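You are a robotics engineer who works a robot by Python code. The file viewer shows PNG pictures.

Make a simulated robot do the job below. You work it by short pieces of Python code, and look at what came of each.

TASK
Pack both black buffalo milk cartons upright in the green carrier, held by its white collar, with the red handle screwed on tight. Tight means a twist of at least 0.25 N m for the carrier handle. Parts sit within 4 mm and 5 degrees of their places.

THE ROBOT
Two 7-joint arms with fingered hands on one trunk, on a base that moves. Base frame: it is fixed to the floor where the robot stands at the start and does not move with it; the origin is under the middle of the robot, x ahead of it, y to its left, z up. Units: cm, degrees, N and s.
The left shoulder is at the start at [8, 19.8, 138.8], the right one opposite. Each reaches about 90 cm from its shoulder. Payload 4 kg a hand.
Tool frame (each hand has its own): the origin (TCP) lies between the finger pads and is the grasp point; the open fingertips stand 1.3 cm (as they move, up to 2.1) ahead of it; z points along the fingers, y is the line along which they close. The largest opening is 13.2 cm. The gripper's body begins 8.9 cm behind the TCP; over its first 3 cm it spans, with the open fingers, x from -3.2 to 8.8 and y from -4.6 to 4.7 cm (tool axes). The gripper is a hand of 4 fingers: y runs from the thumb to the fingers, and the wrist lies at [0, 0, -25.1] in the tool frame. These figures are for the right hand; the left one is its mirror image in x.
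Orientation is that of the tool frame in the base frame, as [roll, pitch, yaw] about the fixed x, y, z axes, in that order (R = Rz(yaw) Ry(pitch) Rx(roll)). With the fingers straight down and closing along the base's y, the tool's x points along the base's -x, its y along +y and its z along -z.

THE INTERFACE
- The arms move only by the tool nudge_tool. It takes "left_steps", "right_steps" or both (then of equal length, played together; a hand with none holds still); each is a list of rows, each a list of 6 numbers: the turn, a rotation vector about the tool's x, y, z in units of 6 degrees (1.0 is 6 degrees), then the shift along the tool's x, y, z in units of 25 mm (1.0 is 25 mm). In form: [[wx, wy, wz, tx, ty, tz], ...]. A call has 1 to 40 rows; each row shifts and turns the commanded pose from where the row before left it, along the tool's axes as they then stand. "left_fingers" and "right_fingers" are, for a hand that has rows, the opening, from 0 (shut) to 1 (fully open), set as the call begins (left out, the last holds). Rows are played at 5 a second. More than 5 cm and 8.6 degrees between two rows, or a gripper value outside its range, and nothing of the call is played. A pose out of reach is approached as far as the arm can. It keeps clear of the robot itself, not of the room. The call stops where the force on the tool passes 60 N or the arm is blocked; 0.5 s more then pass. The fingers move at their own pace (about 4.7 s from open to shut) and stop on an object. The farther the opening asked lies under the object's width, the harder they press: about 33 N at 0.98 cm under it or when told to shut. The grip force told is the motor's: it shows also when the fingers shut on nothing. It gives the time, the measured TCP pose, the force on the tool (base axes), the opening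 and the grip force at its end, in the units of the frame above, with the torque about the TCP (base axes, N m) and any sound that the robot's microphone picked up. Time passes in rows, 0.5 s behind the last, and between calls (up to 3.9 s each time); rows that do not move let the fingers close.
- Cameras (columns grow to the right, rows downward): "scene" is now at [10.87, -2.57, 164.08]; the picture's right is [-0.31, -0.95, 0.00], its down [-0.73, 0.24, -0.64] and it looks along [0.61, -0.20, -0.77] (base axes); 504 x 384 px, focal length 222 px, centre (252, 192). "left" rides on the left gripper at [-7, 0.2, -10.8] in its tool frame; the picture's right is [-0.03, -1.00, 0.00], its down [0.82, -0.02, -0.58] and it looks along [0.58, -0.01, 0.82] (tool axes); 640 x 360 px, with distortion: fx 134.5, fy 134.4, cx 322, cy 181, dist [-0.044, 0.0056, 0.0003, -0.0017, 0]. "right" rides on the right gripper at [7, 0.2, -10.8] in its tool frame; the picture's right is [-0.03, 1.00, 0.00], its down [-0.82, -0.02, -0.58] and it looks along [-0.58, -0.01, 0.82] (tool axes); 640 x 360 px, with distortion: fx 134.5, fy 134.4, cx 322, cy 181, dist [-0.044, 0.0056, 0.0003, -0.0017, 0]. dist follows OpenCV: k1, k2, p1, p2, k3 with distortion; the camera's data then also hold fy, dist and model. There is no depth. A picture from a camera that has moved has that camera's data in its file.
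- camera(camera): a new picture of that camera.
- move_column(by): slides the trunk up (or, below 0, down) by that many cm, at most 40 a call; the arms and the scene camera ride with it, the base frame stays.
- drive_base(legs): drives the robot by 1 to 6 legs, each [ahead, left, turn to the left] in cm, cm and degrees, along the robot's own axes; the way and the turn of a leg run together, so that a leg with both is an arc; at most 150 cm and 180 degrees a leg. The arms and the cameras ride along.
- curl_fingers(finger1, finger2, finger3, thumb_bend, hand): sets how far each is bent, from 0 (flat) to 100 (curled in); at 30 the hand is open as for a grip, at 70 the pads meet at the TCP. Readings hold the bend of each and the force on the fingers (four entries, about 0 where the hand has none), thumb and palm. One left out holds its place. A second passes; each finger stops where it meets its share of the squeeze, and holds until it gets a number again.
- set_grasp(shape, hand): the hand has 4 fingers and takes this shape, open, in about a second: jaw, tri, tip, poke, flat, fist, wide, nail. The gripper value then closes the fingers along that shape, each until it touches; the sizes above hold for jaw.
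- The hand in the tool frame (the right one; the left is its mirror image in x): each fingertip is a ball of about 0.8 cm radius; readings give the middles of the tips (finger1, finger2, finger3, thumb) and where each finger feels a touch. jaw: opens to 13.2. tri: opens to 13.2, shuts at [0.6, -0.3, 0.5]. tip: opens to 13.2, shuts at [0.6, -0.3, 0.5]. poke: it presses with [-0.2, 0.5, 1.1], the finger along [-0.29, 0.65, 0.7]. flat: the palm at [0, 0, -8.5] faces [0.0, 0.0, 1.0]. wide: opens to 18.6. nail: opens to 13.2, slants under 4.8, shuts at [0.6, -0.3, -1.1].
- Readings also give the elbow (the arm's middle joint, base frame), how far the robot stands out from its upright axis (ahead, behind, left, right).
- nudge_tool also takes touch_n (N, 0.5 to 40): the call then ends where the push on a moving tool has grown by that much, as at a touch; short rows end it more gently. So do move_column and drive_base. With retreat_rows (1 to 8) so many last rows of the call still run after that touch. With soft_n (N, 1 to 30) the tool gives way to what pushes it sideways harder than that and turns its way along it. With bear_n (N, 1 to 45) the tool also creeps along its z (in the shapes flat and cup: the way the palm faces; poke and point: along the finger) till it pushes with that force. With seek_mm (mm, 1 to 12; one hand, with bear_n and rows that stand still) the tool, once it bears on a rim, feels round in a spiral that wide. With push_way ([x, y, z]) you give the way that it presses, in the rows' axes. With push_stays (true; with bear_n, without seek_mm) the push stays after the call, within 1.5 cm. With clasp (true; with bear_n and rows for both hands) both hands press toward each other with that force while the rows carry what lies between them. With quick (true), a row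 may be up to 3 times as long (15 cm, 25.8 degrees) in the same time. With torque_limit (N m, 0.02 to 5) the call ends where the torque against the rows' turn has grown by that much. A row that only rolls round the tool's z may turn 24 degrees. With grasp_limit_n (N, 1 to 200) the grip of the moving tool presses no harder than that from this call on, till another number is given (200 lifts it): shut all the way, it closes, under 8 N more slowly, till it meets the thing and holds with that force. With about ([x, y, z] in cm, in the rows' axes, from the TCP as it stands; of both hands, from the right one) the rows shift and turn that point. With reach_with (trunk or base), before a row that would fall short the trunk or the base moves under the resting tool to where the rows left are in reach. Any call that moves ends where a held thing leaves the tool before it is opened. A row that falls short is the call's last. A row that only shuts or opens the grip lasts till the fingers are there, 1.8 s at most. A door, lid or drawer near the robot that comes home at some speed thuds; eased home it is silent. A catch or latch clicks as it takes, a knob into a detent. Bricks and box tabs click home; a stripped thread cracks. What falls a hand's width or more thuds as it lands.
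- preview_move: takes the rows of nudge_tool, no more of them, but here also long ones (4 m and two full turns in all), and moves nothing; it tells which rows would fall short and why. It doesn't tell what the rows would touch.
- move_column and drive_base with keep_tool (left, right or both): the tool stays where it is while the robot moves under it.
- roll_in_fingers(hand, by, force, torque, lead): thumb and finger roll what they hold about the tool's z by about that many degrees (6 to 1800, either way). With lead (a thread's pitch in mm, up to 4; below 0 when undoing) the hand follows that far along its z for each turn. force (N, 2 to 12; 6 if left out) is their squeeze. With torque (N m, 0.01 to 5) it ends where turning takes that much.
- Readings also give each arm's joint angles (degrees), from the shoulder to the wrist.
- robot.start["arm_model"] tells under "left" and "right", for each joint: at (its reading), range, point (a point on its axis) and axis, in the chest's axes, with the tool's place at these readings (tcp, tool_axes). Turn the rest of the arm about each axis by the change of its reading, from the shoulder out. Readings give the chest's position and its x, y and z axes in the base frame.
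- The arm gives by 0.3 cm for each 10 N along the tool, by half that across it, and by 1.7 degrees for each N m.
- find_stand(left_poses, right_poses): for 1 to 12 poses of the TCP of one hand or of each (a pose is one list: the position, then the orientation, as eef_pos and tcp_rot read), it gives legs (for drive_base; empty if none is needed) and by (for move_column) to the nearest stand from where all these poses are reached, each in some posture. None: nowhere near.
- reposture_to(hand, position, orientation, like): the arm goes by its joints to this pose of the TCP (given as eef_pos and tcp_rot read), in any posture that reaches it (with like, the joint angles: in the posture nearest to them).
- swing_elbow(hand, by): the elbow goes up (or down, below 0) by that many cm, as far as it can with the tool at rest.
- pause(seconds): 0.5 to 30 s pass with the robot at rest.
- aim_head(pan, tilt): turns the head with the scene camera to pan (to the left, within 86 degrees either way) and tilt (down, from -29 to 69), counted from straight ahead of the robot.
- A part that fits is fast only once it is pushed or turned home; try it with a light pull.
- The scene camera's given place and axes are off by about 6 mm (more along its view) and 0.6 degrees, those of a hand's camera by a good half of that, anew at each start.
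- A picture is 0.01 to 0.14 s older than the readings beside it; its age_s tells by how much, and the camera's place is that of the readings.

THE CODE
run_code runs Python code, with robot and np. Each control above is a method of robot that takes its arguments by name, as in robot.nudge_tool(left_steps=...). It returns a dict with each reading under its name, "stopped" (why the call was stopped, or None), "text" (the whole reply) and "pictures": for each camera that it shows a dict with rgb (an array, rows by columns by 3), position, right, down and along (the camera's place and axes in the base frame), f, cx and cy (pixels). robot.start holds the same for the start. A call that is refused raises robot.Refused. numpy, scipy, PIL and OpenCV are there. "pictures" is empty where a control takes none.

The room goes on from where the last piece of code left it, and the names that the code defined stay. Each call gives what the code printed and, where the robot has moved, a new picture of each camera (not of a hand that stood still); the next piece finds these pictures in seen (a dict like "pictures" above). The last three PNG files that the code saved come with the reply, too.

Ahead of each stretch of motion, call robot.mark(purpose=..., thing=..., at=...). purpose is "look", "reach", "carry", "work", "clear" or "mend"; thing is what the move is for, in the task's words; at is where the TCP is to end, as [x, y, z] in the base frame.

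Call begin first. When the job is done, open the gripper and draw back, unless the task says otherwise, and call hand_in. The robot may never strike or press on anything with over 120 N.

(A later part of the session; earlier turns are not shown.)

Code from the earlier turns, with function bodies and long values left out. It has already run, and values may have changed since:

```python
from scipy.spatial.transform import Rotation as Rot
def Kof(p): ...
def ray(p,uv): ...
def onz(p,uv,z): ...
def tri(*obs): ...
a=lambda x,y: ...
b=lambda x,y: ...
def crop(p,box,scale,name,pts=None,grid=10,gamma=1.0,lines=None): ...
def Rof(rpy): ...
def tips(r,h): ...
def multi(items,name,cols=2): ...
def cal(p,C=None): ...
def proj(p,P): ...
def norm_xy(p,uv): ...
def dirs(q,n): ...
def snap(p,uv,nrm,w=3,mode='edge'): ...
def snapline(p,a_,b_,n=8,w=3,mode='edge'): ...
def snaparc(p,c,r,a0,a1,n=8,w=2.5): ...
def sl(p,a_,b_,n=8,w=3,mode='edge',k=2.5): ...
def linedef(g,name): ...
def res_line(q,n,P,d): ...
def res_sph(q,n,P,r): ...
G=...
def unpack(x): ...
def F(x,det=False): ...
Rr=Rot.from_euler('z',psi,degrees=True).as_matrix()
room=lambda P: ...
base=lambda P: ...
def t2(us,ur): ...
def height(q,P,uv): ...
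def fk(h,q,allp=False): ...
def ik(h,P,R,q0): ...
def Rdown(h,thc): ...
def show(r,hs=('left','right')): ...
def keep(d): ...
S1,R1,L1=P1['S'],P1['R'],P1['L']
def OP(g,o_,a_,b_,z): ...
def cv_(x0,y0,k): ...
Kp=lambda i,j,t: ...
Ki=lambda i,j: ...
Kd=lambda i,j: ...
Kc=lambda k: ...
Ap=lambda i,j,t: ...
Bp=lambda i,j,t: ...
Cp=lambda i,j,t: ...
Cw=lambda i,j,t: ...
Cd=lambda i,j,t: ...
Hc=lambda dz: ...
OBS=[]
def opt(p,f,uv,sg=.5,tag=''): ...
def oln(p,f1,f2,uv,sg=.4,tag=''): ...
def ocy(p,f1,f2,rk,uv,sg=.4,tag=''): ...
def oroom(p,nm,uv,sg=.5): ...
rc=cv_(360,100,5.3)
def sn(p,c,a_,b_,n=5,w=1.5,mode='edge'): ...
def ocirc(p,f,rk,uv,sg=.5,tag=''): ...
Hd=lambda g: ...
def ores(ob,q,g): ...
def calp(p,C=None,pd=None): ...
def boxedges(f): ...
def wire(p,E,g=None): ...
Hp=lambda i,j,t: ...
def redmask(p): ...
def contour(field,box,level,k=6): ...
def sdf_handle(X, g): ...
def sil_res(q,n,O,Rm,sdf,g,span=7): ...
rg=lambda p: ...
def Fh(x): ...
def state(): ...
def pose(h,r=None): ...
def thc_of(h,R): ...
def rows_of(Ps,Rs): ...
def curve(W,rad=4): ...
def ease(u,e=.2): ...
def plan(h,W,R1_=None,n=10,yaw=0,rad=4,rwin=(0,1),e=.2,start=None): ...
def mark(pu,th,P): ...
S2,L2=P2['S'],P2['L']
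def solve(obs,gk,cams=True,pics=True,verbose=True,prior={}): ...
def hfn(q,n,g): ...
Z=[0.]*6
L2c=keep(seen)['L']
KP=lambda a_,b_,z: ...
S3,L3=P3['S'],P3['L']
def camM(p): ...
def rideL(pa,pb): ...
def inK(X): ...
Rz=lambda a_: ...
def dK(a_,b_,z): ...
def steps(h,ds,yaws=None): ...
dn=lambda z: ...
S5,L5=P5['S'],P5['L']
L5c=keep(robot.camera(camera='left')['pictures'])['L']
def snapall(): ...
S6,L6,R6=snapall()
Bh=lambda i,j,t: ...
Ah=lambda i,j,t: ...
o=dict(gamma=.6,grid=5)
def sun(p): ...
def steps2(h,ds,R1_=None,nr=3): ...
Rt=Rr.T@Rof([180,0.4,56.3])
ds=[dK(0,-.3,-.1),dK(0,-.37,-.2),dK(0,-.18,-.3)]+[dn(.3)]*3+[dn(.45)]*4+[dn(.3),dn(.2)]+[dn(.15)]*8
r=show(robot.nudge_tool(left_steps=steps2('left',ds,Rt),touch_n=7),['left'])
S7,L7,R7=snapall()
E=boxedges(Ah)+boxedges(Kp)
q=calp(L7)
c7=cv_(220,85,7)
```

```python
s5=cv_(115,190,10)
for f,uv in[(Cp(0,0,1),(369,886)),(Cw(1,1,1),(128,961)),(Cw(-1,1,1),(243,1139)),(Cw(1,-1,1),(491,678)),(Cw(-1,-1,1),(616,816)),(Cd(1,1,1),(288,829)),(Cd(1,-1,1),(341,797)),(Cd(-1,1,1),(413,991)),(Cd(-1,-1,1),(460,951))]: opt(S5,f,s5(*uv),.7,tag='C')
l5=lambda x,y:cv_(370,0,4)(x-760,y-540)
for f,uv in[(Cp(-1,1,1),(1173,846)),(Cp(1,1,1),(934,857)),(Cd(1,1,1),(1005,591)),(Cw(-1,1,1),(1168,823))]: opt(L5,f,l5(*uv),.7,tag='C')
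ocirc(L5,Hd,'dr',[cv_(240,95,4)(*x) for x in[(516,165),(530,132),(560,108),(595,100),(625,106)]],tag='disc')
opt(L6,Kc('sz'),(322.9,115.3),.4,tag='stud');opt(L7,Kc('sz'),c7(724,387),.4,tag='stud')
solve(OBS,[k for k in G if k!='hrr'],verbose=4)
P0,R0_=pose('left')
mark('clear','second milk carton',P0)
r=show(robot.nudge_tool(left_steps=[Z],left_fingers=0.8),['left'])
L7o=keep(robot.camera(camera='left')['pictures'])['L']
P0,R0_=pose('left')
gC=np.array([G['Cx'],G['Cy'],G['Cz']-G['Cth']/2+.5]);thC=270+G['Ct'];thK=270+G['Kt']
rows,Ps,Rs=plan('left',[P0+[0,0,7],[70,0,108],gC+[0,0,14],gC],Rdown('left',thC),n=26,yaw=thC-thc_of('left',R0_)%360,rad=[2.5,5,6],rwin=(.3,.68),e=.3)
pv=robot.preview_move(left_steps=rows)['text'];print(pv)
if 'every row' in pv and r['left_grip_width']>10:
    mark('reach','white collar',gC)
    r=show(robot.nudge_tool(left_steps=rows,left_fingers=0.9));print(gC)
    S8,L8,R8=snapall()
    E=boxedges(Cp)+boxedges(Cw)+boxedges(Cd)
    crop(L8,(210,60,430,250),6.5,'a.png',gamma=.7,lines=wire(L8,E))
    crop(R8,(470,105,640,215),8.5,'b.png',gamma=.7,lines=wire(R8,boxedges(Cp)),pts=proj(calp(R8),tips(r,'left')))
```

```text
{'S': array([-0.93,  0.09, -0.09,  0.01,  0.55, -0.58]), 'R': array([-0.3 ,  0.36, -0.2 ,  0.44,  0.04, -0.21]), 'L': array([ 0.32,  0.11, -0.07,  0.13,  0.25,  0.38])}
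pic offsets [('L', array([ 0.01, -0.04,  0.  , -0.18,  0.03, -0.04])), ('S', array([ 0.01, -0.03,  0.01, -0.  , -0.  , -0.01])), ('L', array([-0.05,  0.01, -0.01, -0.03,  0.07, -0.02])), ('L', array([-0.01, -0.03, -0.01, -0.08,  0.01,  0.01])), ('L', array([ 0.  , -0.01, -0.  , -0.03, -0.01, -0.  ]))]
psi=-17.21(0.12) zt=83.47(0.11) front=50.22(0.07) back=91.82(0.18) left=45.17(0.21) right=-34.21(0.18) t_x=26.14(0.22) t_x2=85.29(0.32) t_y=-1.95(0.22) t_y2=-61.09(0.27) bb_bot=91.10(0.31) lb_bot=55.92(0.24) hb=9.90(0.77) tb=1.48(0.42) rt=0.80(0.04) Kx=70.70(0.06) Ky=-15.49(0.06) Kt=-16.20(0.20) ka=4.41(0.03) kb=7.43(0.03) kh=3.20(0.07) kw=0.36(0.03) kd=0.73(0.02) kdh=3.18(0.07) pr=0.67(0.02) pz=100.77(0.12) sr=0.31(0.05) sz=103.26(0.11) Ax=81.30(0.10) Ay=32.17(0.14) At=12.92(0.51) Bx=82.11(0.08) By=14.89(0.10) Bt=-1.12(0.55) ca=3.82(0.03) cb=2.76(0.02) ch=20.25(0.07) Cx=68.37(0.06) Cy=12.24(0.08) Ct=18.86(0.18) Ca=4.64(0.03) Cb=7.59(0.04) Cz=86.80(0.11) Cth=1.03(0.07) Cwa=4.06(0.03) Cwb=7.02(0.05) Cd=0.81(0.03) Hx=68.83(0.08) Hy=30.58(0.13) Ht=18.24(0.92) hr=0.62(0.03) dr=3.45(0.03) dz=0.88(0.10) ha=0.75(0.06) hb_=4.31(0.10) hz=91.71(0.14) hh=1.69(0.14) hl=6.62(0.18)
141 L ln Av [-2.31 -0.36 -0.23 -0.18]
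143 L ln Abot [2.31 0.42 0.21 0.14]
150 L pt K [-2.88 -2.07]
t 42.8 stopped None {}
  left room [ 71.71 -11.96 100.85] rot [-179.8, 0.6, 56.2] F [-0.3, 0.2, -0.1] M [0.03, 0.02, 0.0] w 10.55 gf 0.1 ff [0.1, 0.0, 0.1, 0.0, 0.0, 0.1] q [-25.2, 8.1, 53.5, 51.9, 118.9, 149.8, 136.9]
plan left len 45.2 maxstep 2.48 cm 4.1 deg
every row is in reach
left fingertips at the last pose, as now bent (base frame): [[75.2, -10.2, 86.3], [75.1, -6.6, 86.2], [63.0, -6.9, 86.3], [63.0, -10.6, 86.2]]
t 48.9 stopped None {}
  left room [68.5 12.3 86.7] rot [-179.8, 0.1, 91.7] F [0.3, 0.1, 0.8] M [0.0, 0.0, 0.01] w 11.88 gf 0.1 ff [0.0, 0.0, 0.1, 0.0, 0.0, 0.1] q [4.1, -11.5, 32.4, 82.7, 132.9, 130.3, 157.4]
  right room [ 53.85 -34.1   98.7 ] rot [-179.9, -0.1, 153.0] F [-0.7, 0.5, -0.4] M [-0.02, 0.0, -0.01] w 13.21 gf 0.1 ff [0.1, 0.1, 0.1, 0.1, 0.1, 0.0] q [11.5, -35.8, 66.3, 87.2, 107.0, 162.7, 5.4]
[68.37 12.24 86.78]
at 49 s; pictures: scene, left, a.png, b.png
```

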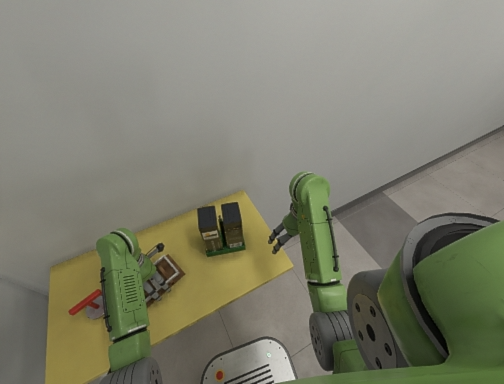

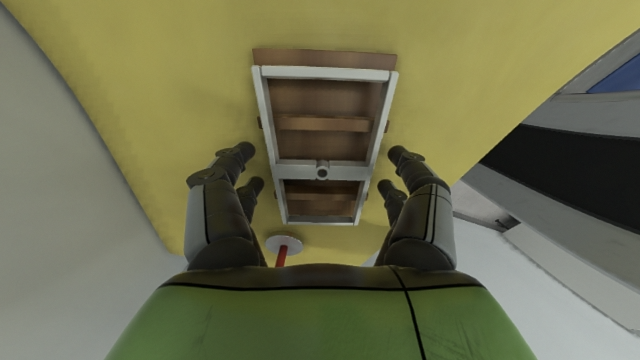

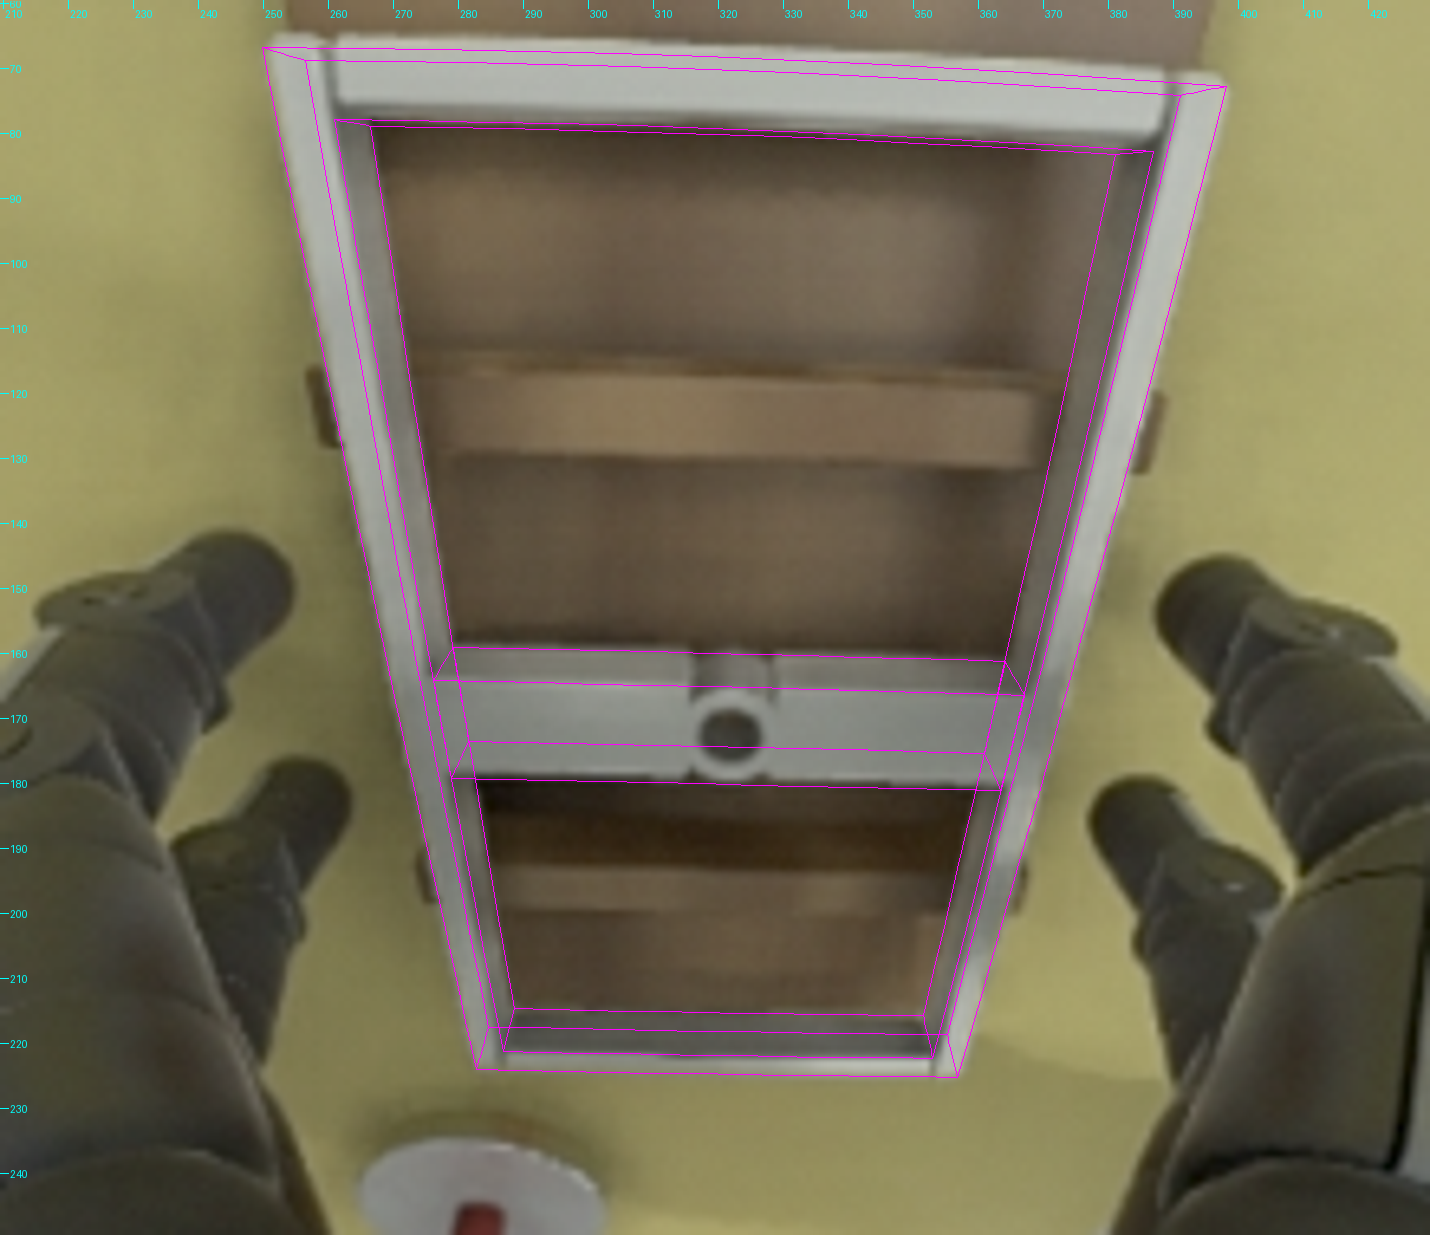

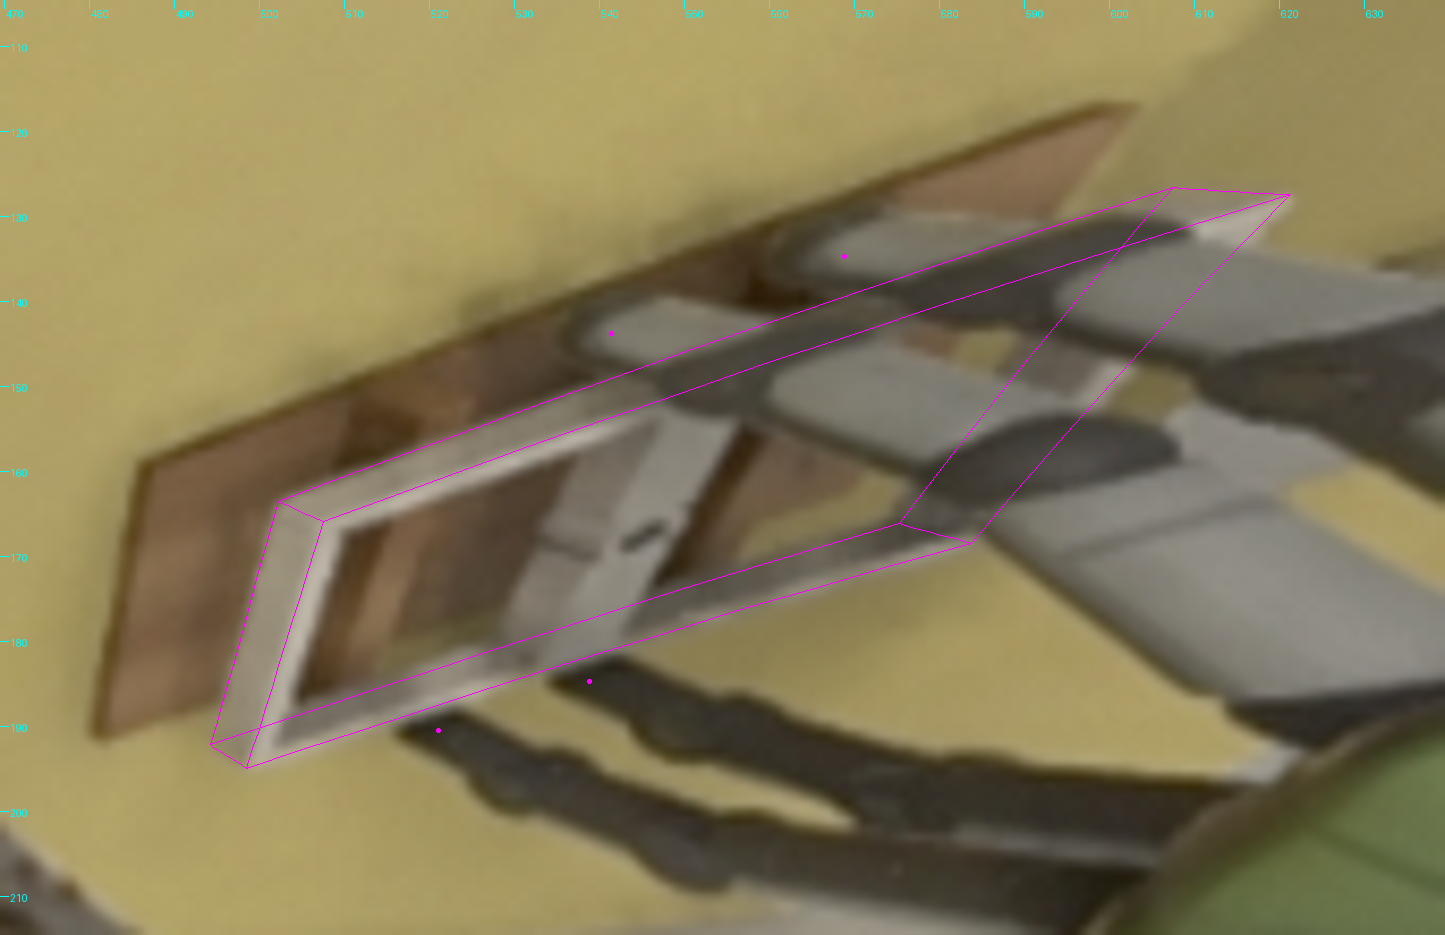

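```python
r=show(robot.nudge_tool(left_steps=[Z],left_fingers=0.6,grasp_limit_n=16),['left']);print(r['left_fingertips'],r.get('left_touch'))
L8c=keep(robot.camera(camera='left')['pictures'])['L']
ff=r['left_finger forces']
if 8.7<r['left_grip_width']<9.5 and min(ff[0],ff[1],ff[2],ff[4])>6:
    P0,R0_=pose('left')
    W=[P0+[0,0,13],[69.2,6,108.2],KP(0,3,107.8),KP(0,0,106.3)]
    rows,Ps,Rs=plan('left',W,Rdown('left',thK),n=26,yaw=thK-thc_of('left',R0_)%360,rad=[6,4,3],rwin=(.25,.8),e=.3)
    for P,R in zip(Ps,Rs):
        cs=np.array([inK(base(P+R@[i*7.7,j*4.7,1.1])) for i in(-1,1) for j in(-1,1)]);print(P,'nearest b %.1f z %.1f'%(cs[:,1].min(),cs[:,2].min()))
    pv=robot.preview_move(left_steps=rows)['text'];print(pv)
```

```text
t 50.3 stopped None {}
  left room [68.5  12.3  86.69] rot [-179.8, 0.1, 91.7] F [0.2, 0.3, 0.1] M [-0.01, -0.03, -0.02] w 8.82 gf 16.2 ff [13.3, 13.3, 15.3, 0.1, 11.4, 0.0] q [4.1, -11.5, 32.4, 82.7, 132.9, 130.4, 157.4]
[[-1.81, 5.11, 0.56], [1.88, 5.15, 0.55], [1.77, -5.37, 0.54], [-1.79, -5.32, 0.59]] [[-1.8, 4.55, 0.52], [1.76, 4.62, 0.49], [1.71, -4.79, 0.47], [-1.81, -4.97, 0.41]]
plan left len 44.6 maxstep 2.45 cm 2.8 deg
[68.5  12.3  86.69] nearest b 17.1 z 85.6
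[68.5  12.3  86.85] nearest b 17.1 z 85.7
[68.5  12.3  87.32] nearest b 17.1 z 86.2
[68.5 12.3 88.1] nearest b 17.1 z 87.0
[68.5  12.3  89.21] nearest b 17.1 z 88.1
[68.5  12.3  90.62] nearest b 17.1 z 89.5
[68.5  12.3  92.35] nearest b 17.1 z 91.2
[68.5  12.29 94.39] nearest b 17.1 z 93.3
[68.52 12.08 96.73] nearest b 16.8 z 95.6
[68.58 11.55 99.12] nearest b 16.4 z 98.0
[ 68.68  10.67 101.41] nearest b 15.6 z 100.3
[ 68.82   9.45 103.53] nearest b 14.5 z 102.4
[ 68.98   7.98 105.49] nearest b 13.2 z 104.4
[ 69.19   6.14 107.08] nearest b 11.5 z 106.0
[ 69.47   3.88 107.96] nearest b 9.5 z 106.8
[ 69.77   1.46 108.1 ] nearest b 7.4 z 107.0
[ 70.08  -0.97 108.05] nearest b 5.3 z 106.9
[ 70.38  -3.41 108.  ] nearest b 3.2 z 106.9
[ 70.69  -5.84 107.95] nearest b 1.2 z 106.8
[ 70.98  -8.17 107.9 ] nearest b -0.8 z 106.8
[ 71.23 -10.2  107.84] nearest b -2.5 z 106.7
[ 71.34 -11.91 107.68] nearest b -4.1 z 106.6
[ 71.27 -13.29 107.36] nearest b -5.4 z 106.3
[ 71.05 -14.28 106.93] nearest b -6.4 z 105.8
[ 70.86 -14.95 106.58] nearest b -7.1 z 105.5
[ 70.74 -15.36 106.37] nearest b -7.6 z 105.3
[ 70.7  -15.49 106.3 ] nearest b -7.7 z 105.2
every row is in reach
left fingertips at the last pose, as now bent (base frame): [[66.0, -40.1, 105.8], [68.0, -37.1, 105.8], [59.3, -31.4, 105.8], [57.3, -34.3, 105.7]]
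at 50 s; pictures: scene, left
```

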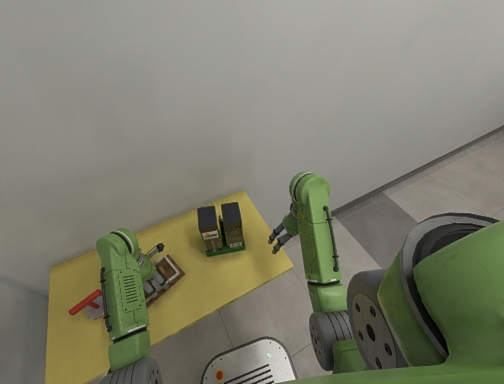

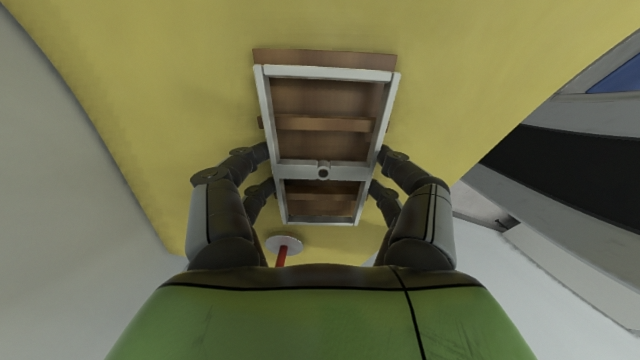

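```python
mark('carry','white collar',W[-1])
r=show(robot.nudge_tool(left_steps=rows));print(r['left_fingertips'],inK(r['left_eef_pos']),r['chest position'])
S9,L9,R9=snapall()
crop(L9,(230,55,420,235),7,'a.png',gamma=.6)
tfC=rideL(L8,L9);Ch=lambda i,j,t:(lambda g:tfC(Cp(i,j,t)(g)))
crop(R9,(410,230,640,350),6.5,'b.png',gamma=.7,lines=wire(R9,boxedges(Ch)))
crop(S9,(185,185,255,265),11,'c.png',gamma=.6,grid=5)
```

```text
t 56.6 stopped None {}
  left room [ 70.58 -15.65 106.36] rot [179.6, -0.1, 56.5] F [-0.3, 0.3, -0.1] M [-0.01, 0.03, 0.0] w 8.8 gf 16.0 ff [13.5, 13.0, 15.4, 0.1, 10.9, 0.0] q [-29.8, 9.4, 70.3, 33.0, 120.2, 147.2, 143.7]
  right room [ 53.83 -34.01  98.66] rot [180.0, -0.1, 153.0] F [1.2, -0.2, 0.1] M [-0.01, -0.01, -0.02] w 13.21 gf 0.1 ff [0.0, 0.0, 0.0, 0.0, 0.0, 0.0] q [11.6, -35.8, 65.9, 87.5, 107.1, 162.5, 5.5]
[[-1.82, 4.93, 0.45], [1.88, 5.15, 0.55], [1.77, -5.37, 0.54], [-1.79, -5.32, 0.59]] [ -0.07  -0.18 106.36] [19.3, -8.4, 139.18]
at 57 s; pictures: scene, left, a.png, b.png, c.png
```

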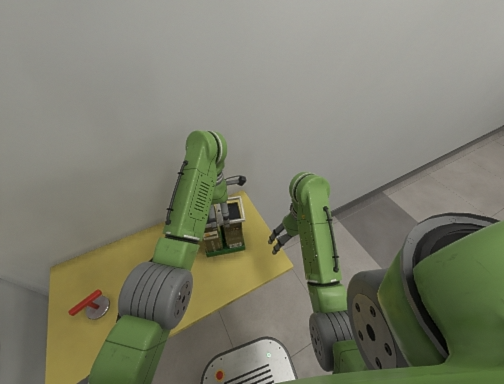

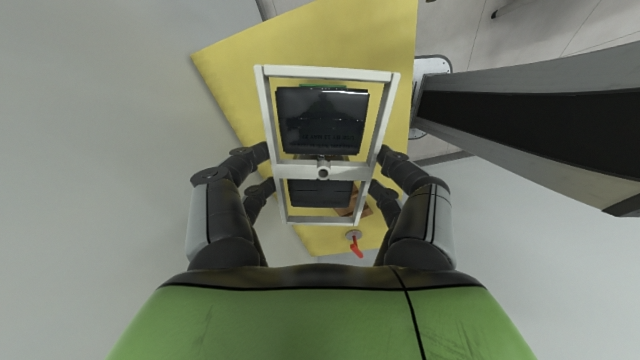

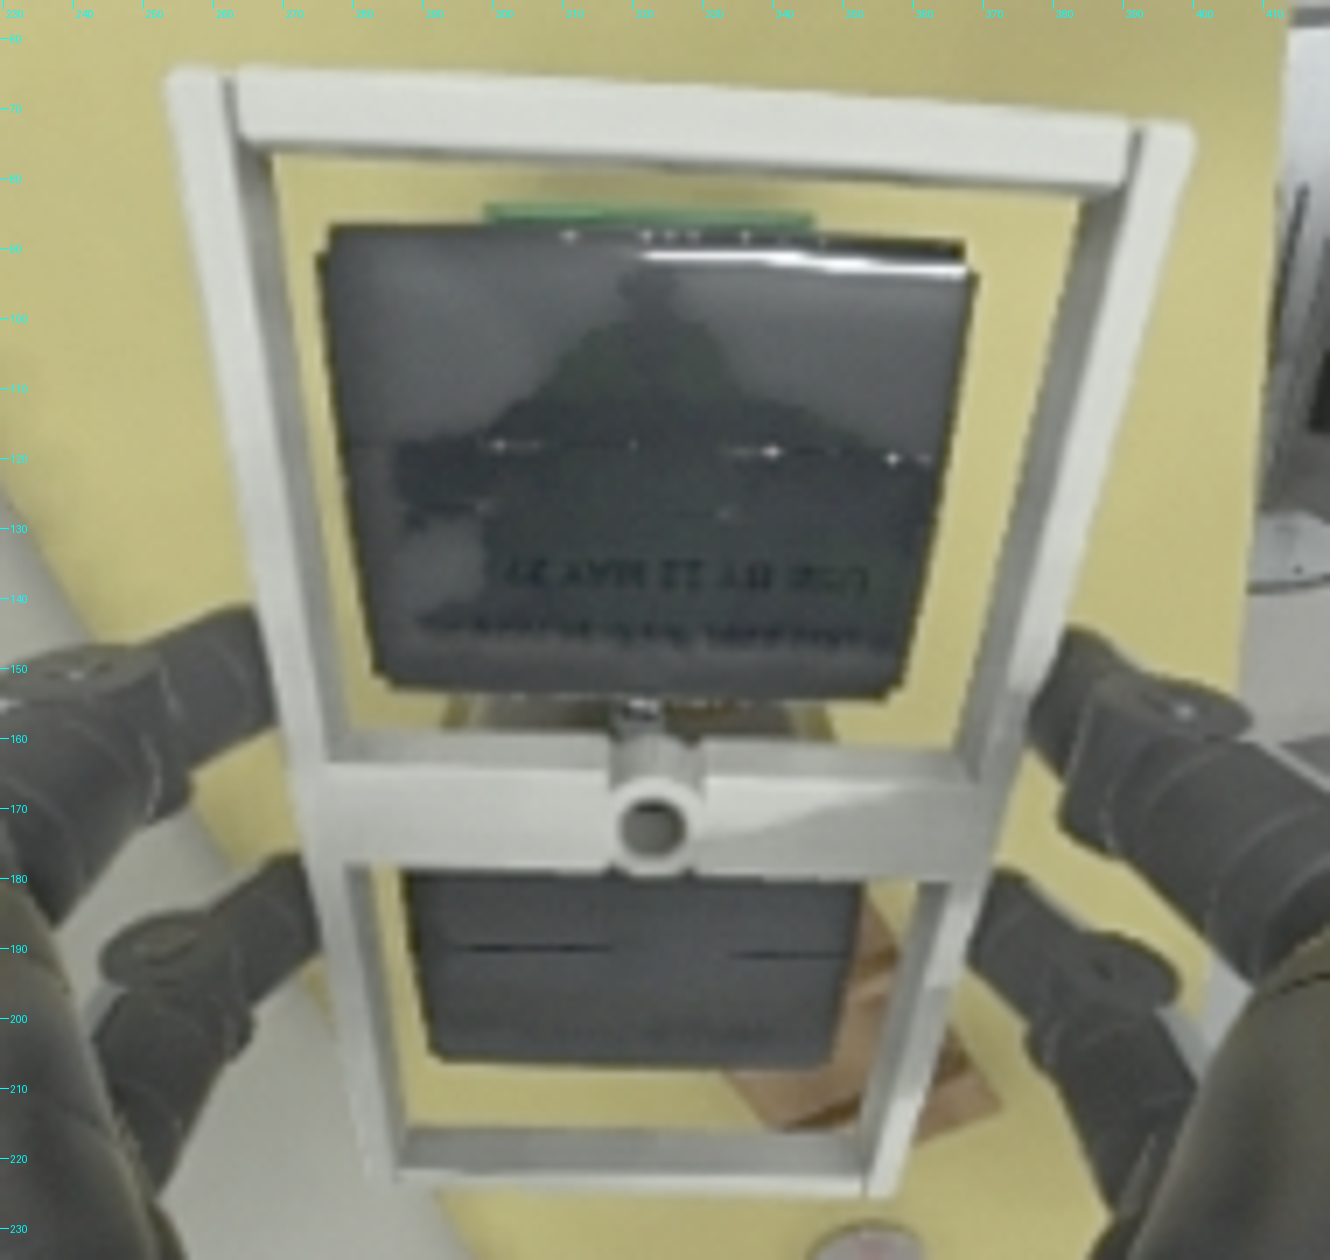

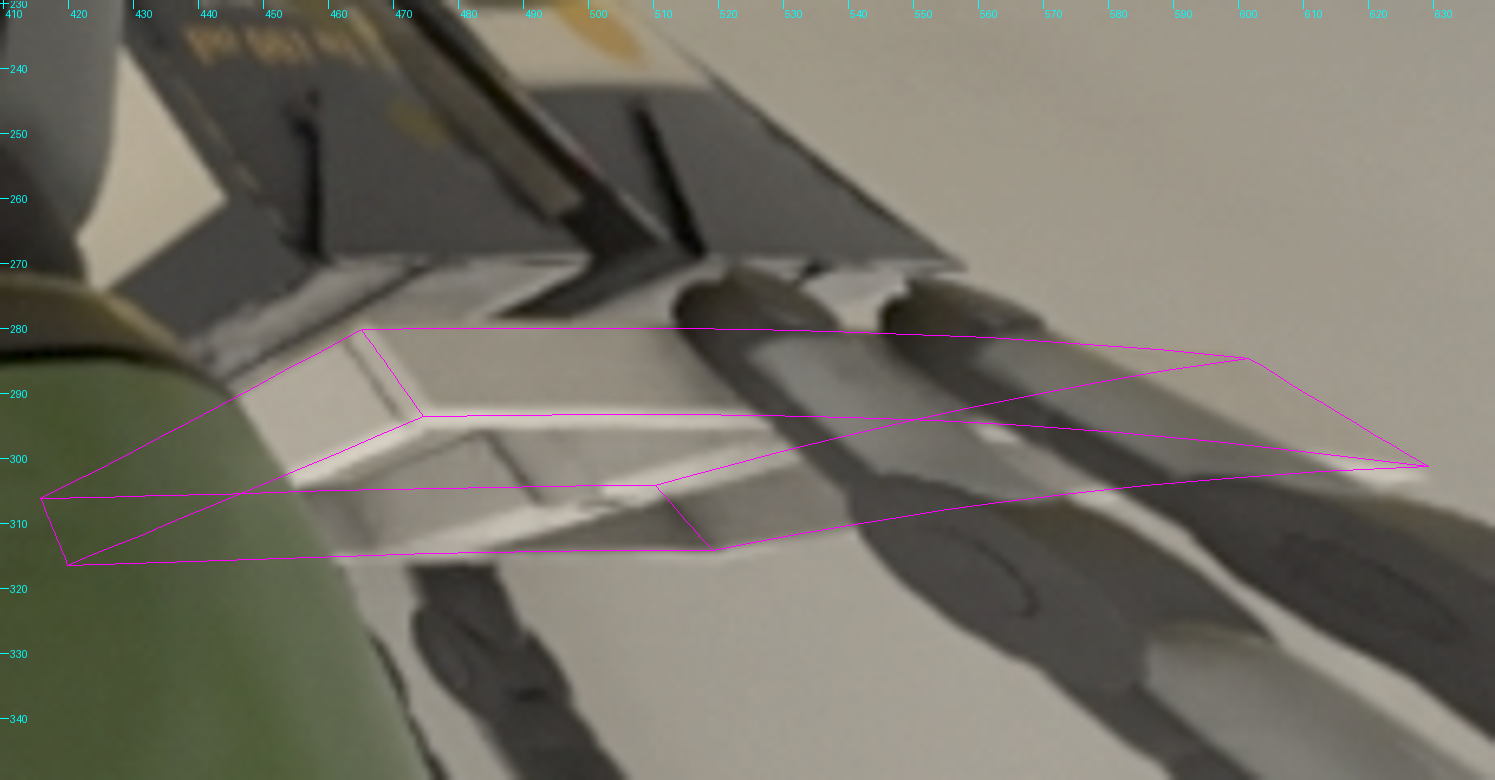

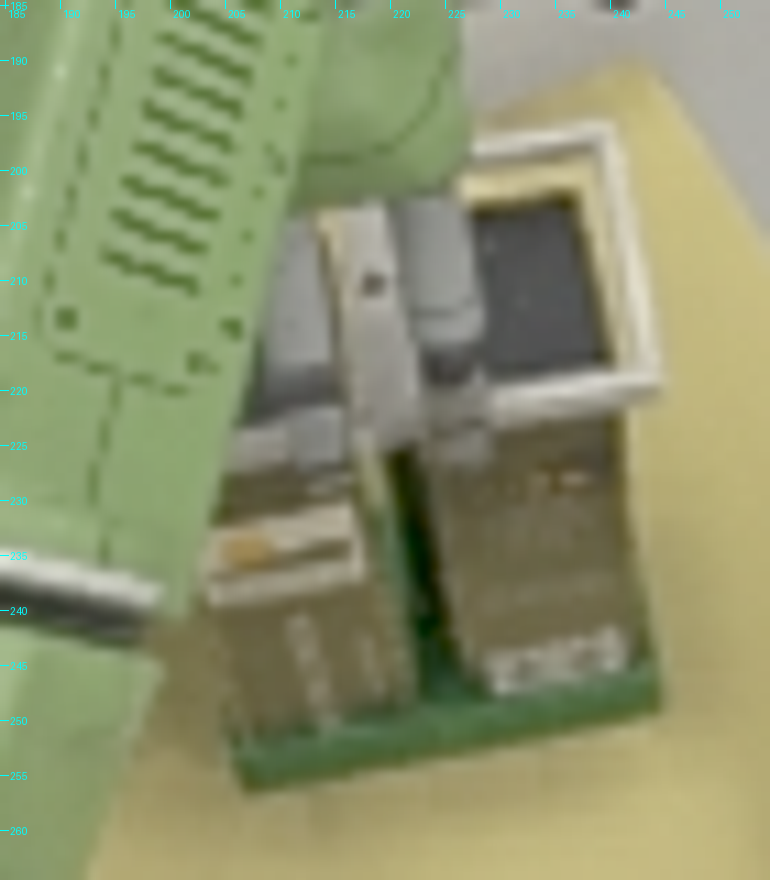

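```python
def auto(p,f1,f2,t0=.1,t1=.9,n=7,w=2):
    q=calp(p);A_,B_=f1(G),f2(G);out=[]
    for t in np.linspace(t0,t1,n):
        u=proj(q,[A_+(B_-A_)*t,A_+(B_-A_)*(t+.01)]);d=u[1]-u[0];d/=np.linalg.norm(d)
        out.append(snap(p,u[0],np.array([-d[1],d[0]]),w)[0])
    return np.array(out)
G.update(ba=-.04,bb=-3.75,bt=0,aa=-.05,ab=3.76,at=0,ta=3.85,tb_=2.87,tz=104.1,ux=0,uy=-.2,uz=106.4,ut=0,ur=0,up=0,Uth=1.15,Ua=4.64,Ub=7.62,Uwa=4.06,Uwb=7.02,Ud=.76)
def Tp(o_,i,j): return lambda g:OP(g,'K',g[o_+'a']+i*g['ta']-j*g['tb_']*np.radians(g[o_+'t']),g[o_+'b']+j*g['tb_']+i*g['ta']*np.radians(g[o_+'t']),g['tz'])
def Up(ka_,i,kb_,j,t):
    def f(g):
        v=Rot.from_euler('xyz',[g['ur'],g['up'],g['ut']],degrees=True).apply([i*g[ka_],j*g[kb_],-(1-t)*g['Uth']])
        return OP(g,'K',g['ux']+v[0],g['uy']+v[1],g['uz']+v[2])
    return f
def Vp(ka_,i,kb_,j,t): return lambda g:OP(g,'C',i*g[ka_],j*g[kb_],g['Cz']-(1-t)*g['Uth'])
c9=cv_(230,55,7)
def build():
    O2=[]
    def al(p,f1,f2,*a_,tag='',**k): uv=auto(p,f1,f2,*a_,**k);O2.append((p,'ln',(f1,f2),norm_xy(p,uv),.4,tag));UV.setdefault(id(p),[]).append(uv)
    for p in(L7o,L9):
        al(p,Tp('b',-1,1),Tp('b',1,1),.07,.15,2,w=3,tag='Bin');al(p,Tp('b',-1,1),Tp('b',1,1),.87,.93,2,w=3,tag='Bin');al(p,Tp('a',-1,1),Tp('a',1,1),.3,.9,w=3,tag='Aout')
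        for i in(-1,1):
            al(p,Tp('b',i,-1),Tp('b',i,1),.15,.9,w=3,tag='Bside');al(p,Tp('a',i,-1),Tp('a',i,1),.65,.9,3,w=3,tag='Aside')
    al(L9,Tp('b',-1,-1),Tp('b',1,-1),.05,.2,3,w=3,tag='Bout');al(L9,Tp('b',-1,-1),Tp('b',1,-1),.8,.95,3,w=3,tag='Bout')
    for p,U in((L9,Up),(L8,Vp)):
        for i in(-1,1):
            al(p,U('Ua',i,'Ub',-1,1),U('Ua',i,'Ub',1,1),.03,.27,5,tag='side');al(p,U('Ua',i,'Ub',-1,1),U('Ua',i,'Ub',1,1),.86,.97,3,tag='side')
            al(p,U('Uwa',i,'Uwb',-1,0),U('Uwa',i,'Ud',-1,0),tag='win')
            al(p,U('Ua',-1,'Ub',i,1),U('Ua',1,'Ub',i,1),.15,.85,w=2 if i<0 else 1.5,tag='end')
        al(p,U('Uwa',-1,'Uwb',1,0),U('Uwa',1,'Uwb',1,0),.3,.9,tag='winfar')
        for tt in((.15,.38),(.62,.85)):
            al(p,U('Uwa',-1,'Ud',1,1),U('Uwa',1,'Ud',1,1),*tt,3,tag='barfar');al(p,U('Uwa',-1,'Ud',-1,0),U('Uwa',1,'Ud',-1,0),*tt,3,tag='barnear')
    return O2
opt(L7o,Kc('sz'),c7(724,387),1,tag='stud');opt(L9,Up('Ua',0,'Ub',0,1),c9(652,829),.3,tag='hole');opt(L8,Vp('Ua',0,'Ub',0,1),cv_(210,60,6.5)(730,736),.3,tag='hole')
ocy(L9,Kc('pz'),Kc('sz'),'sr2',[c9(611,712),c9(666,713)],tag='studside');G['sr2']=.395
extra=OBS[-4:];del OBS[-4:]
extra+=[o_ for o_ in OBS if o_[5]=='stud' and o_[0]['cam']=='L']
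ks=['Kx','Ky','sz','ba','bb','bt','aa','ab','at','ta','tb_','tz','ux','uy','uz','ut','ur','up','Uth','Ua','Ub','Uwa','Uwb','Ud','Cx','Cy','Ct','Cz']
pr=dict(Kx=.03,Ky=.03,sz=.05,Cx=.05,Cy=.05,Cz=.05,tz=.1,Ua=.05)
for it in range(2):
    UV={};O2=build();solve(O2+extra,ks,cams=False,prior=pr,verbose=it==1)
crop(L9,(230,55,420,235),7,'a.png',gamma=.6,pts=np.vstack(UV[id(L9)]))
crop(L7o,(200,0,450,235),5,'b.png',gamma=.6,pts=np.vstack(UV[id(L7o)]+[proj(calp(L7o),Kc('sz')(G))]))
```

```text
pic offsets [('L', array([-0.1 , -0.08,  0.02, -0.13,  0.13, -0.06])), ('L', array([ 0.01,  0.01, -0.04, -0.1 ,  0.07,  0.07])), ('L', array([-0.24, -0.03, -0.02, -0.01,  0.01, -0.  ])), ('L', array([-0.  , -0.02, -0.01, -0.06,  0.01,  0.  ])), ('L', array([ 0.01, -0.  , -0.  , -0.01, -0.02, -0.01]))]
Kx=70.67(0.04) Ky=-15.49(0.03) sz=103.25(0.05) ba=-0.01(0.06) bb=-3.74(0.08) bt=0.11(0.22) aa=-0.03(0.06) ab=4.06(0.13) at=-0.47(0.65) ta=3.94(0.05) tb_=2.85(0.05) tz=104.05(0.11) ux=0.10(0.06) uy=-0.11(0.10) uz=106.31(0.14) ut=-0.39(0.22) ur=-0.00(0.34) up=-1.75(0.78) Uth=0.97(0.10) Ua=4.64(0.03) Ub=7.65(0.06) Uwa=4.07(0.04) Uwb=7.17(0.13) Ud=0.79(0.03) Cx=68.37(0.05) Cy=12.23(0.05) Ct=18.74(0.20) Cz=86.80(0.05)
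pic offsets [('L', array([-0.13, -0.03,  0.  , -0.14,  0.11, -0.03])), ('L', array([ 0.03, -0.01, -0.  , -0.08,  0.06,  0.05])), ('L', array([-0.43, -0.03, -0.02, -0.01,  0.02,  0.01])), ('L', array([ 0.  , -0.02, -0.01, -0.04, -0.  , -0.  ])), ('L', array([ 0.01,  0.  ,  0.  ,  0.01, -0.03, -0.01]))]
Kx=70.65(0.03) Ky=-15.50(0.03) sz=103.24(0.05) ba=-0.01(0.05) bb=-3.75(0.08) bt=-0.05(0.24) aa=-0.03(0.06) ab=4.06(0.13) at=-0.40(0.67) ta=3.96(0.05) tb_=2.86(0.05) tz=104.02(0.10) ux=0.10(0.06) uy=-0.19(0.10) uz=106.31(0.13) ut=-0.25(0.22) ur=-0.40(0.34) up=-1.62(0.65) Uth=0.67(0.13) Ua=4.64(0.03) Ub=7.59(0.06) Uwa=3.97(0.05) Uwb=6.94(0.16) Ud=0.87(0.04) Cx=68.37(0.05) Cy=12.23(0.05) Ct=18.73(0.21) Cz=86.79(0.05)
4 L ln Aside [ 0.19 -2.35  0.43]
5 L ln Bside [-1.21  0.09  0.29  0.46  0.24 -0.23 -0.43]
14 L ln Bout [-0.95 -1.11 -0.85]
15 L ln Bout [1.09 1.   0.84]
18 L ln win [-1.51  1.61  1.68  1.74  1.79  1.83  1.67]
20 L ln side [ 0.86 -1.87 -1.88 -1.88 -1.88]
21 L ln side [-1.1  -0.98 -0.86]
25 L ln barfar [-0.98 -0.58 -0.07]
26 L ln barnear [-0.93 -0.33 -0.91]
36 L ln end [-0.81 -0.91  0.55  0.55  0.55 -0.82 -1.09]
37 L ln winfar [1.28 0.53 0.15 0.15 0.33 0.24 1.35]
43 L pt hole [-3.67 -1.74]
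44 L pt hole [ 0.15 -1.04]
at 57 s; pictures: a.png, b.png
```

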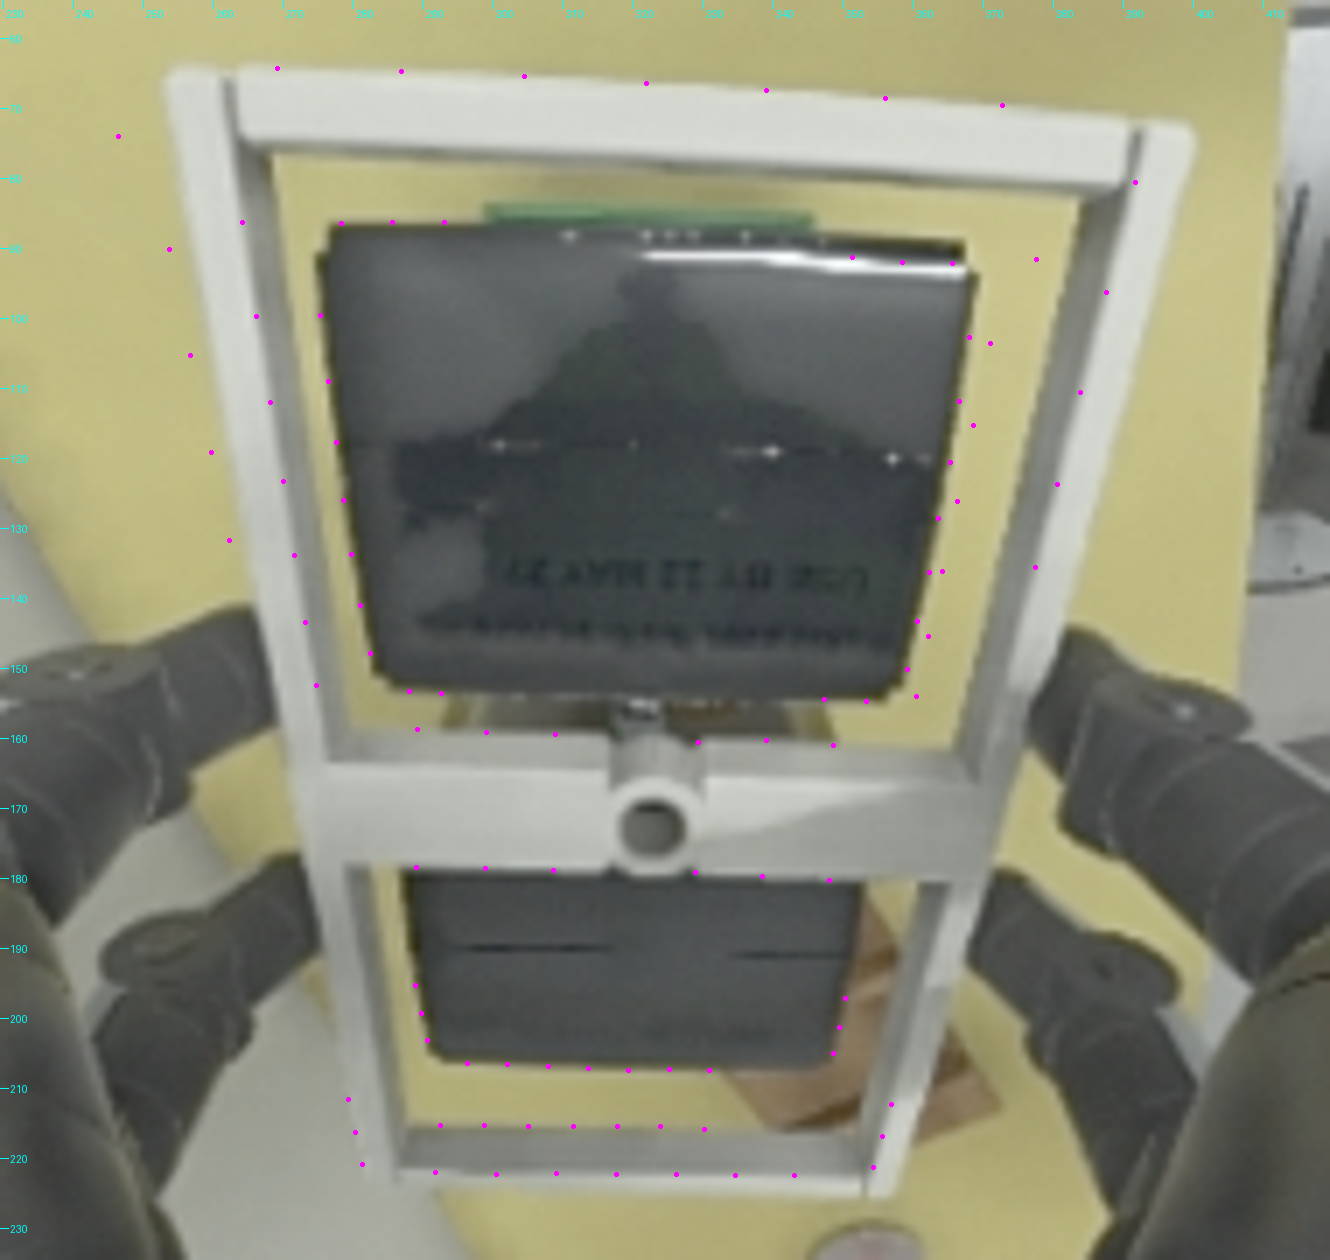

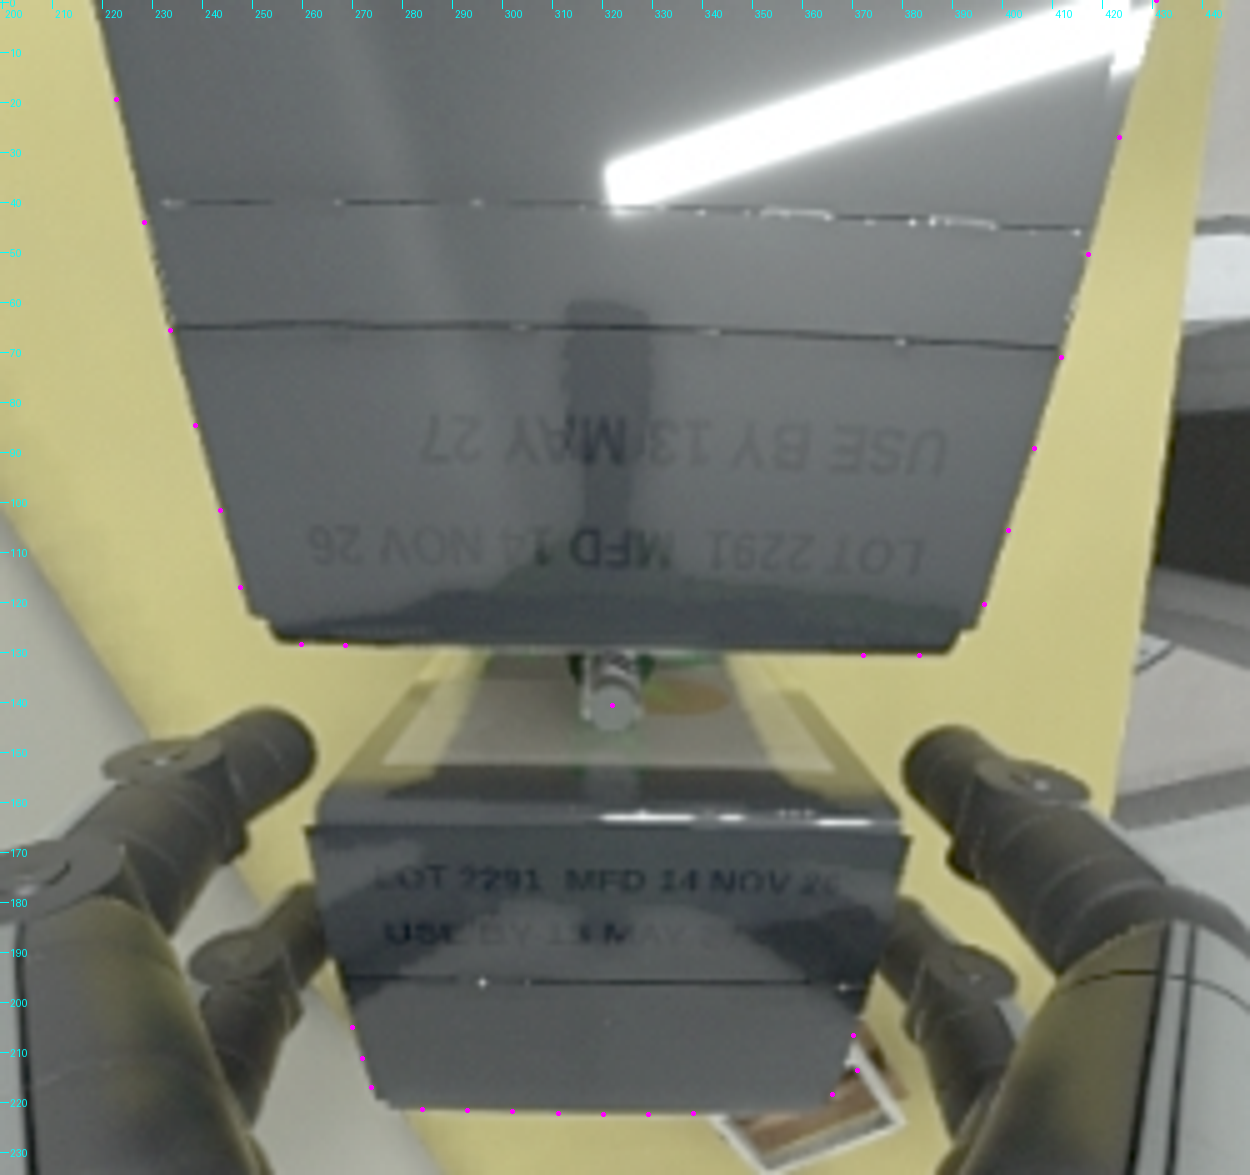

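```python
G.update(Kx=70.68,Ky=-15.49,sz=103.26,ux=-.22,uy=-.2,uz=106.4,ut=-.5,ur=0,up=0,Uth=1.15,Ua=4.64,Ub=7.62,Uwa=4.06,Uwb=7.02,Ud=.76,Cz=86.8)
O3=[o_ for o_ in O2 if o_[5] in('Bin','Aout','Bside','Aside')]
def ml(p,c,f1,f2,a_,b_,n=4,w=1,tag=''): O3.append((p,'ln',(f1,f2),norm_xy(p,sn(p,c,a_,b_,n,w)),.4,tag))
ml(L9,c9,Tp('b',-1,-1),Tp('b',1,-1),(345,223),(470,223),3,tag='Bout');ml(L9,c9,Tp('b',-1,-1),Tp('b',1,-1),(840,232),(950,239),3,tag='Bout')
U=Up
ml(L9,c9,U('Ua',1,'Ub',-1,1),U('Ua',1,'Ub',1,1),(170,110),(252,580),6,tag='side');ml(L9,c9,U('Ua',-1,'Ub',-1,1),U('Ua',-1,'Ub',1,1),(1188,165),(1072,600),6,tag='side')
ml(L9,c9,U('Ua',-1,'Ub',-1,1),U('Ua',-1,'Ub',1,1),(945,1030),(915,1130),3,tag='side')
for i,segs in((1,[((276,190),(346,700)),((372,890),(402,1110))]),(-1,[((1070,240),(958,725)),((916,900),(872,1100))])):
    for a_,b_ in segs: ml(L9,c9,U('Uwa',i,'Uwb',-1,0),U('Uwa',i,'Uwb',1,0),a_,b_,tag='win')
ml(L9,c9,U('Ua',-1,'Ub',-1,1),U('Ua',1,'Ub',-1,1),(280,67),(650,82),tag='end');ml(L9,c9,U('Ua',-1,'Ub',-1,1),U('Ua',1,'Ub',-1,1),(700,85),(1090,115),tag='end')
ml(L9,c9,U('Ua',-1,'Ub',1,1),U('Ua',1,'Ub',1,1),(480,1191),(840,1196),tag='end');ml(L9,c9,U('Uwa',-1,'Uwb',1,0),U('Uwa',1,'Uwb',1,0),(430,1125),(750,1131),tag='winfar')
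ml(L9,c9,U('Uwa',-1,'Uwb',-1,0),U('Uwa',1,'Uwb',-1,0),(300,153),(650,168),tag='winnear');ml(L9,c9,U('Uwa',-1,'Uwb',-1,0),U('Uwa',1,'Uwb',-1,0),(700,171),(1050,196),tag='winnear')
for a_,b_ in(((415,867),(590,870)),((715,874),(840,879))): ml(L9,c9,U('Uwa',-1,'Ud',1,1),U('Uwa',1,'Ud',1,1),a_,b_,3,tag='barfar')
for a_,b_ in(((460,731),(595,735)),((715,742),(830,745))): ml(L9,c9,U('Uwa',-1,'Ud',-1,0),U('Uwa',1,'Ud',-1,0),a_,b_,3,tag='barnear')
U=Vp;c8=cv_(210,60,6.5)
ml(L8,c8,U('Ua',1,'Ub',-1,1),U('Ua',1,'Ub',1,1),(280,110),(465,1030),8,1.5,tag='side8');ml(L8,c8,U('Ua',-1,'Ub',-1,1),U('Ua',-1,'Ub',1,1),(1212,140),(968,1040),8,1.5,tag='side8')
ml(L8,c8,U('Ua',-1,'Ub',-1,1),U('Ua',1,'Ub',-1,1),(360,33),(740,45),tag='end8');ml(L8,c8,U('Ua',-1,'Ub',-1,1),U('Ua',1,'Ub',-1,1),(780,47),(1150,69),tag='end8')
ml(L8,c8,U('Ua',-1,'Ub',1,1),U('Ua',1,'Ub',1,1),(520,1070),(920,1077),tag='end8')
G['ur']=-.1;G['up']=.4
solve(O3+extra,ks,cams=False,prior=dict(pr,ur=.5,up=.5),verbose=True)
def ff_(f): return inK(f(G))
print('hole bottom',ff_(Up('Ua',0,'Ub',0,0)))
```

```text
pic offsets [('L', array([-0.14, -0.01, -0.06, -0.14,  0.1 , -0.02])), ('L', array([ 0.06, -0.02,  0.07, -0.08,  0.07,  0.04])), ('L', array([-0.02, -0.01, -0.  , -0.01,  0.03,  0.02])), ('L', array([-0.  , -0.02, -0.01, -0.04,  0.  ,  0.  ])), ('L', array([ 0.01,  0.  ,  0.  ,  0.01, -0.02, -0.01]))]
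Kx=70.66(0.04) Ky=-15.49(0.03) sz=103.25(0.05) ba=-0.01(0.05) bb=-3.81(0.07) bt=0.29(0.20) aa=-0.03(0.06) ab=4.02(0.12) at=-0.38(0.67) ta=3.97(0.05) tb_=2.93(0.04) tz=103.99(0.10) ux=-0.24(0.05) uy=-0.18(0.09) uz=106.49(0.13) ut=-0.81(0.17) ur=0.56(0.23) up=-0.35(0.40) Uth=1.01(0.06) Ua=4.65(0.03) Ub=7.63(0.06) Uwa=4.11(0.04) Uwb=7.07(0.06) Ud=0.78(0.02) Cx=68.37(0.05) Cy=12.22(0.05) Ct=18.72(0.20) Cz=86.80(0.05)
4 L ln Aside [ 0.1  -2.44  0.34]
5 L ln Bside [-1.33  0.01  0.26  0.47  0.3  -0.11 -0.27]
hole bottom [ -0.24  -0.17 105.48]
at 57 s; pictures: none, as the robot has not moved
```

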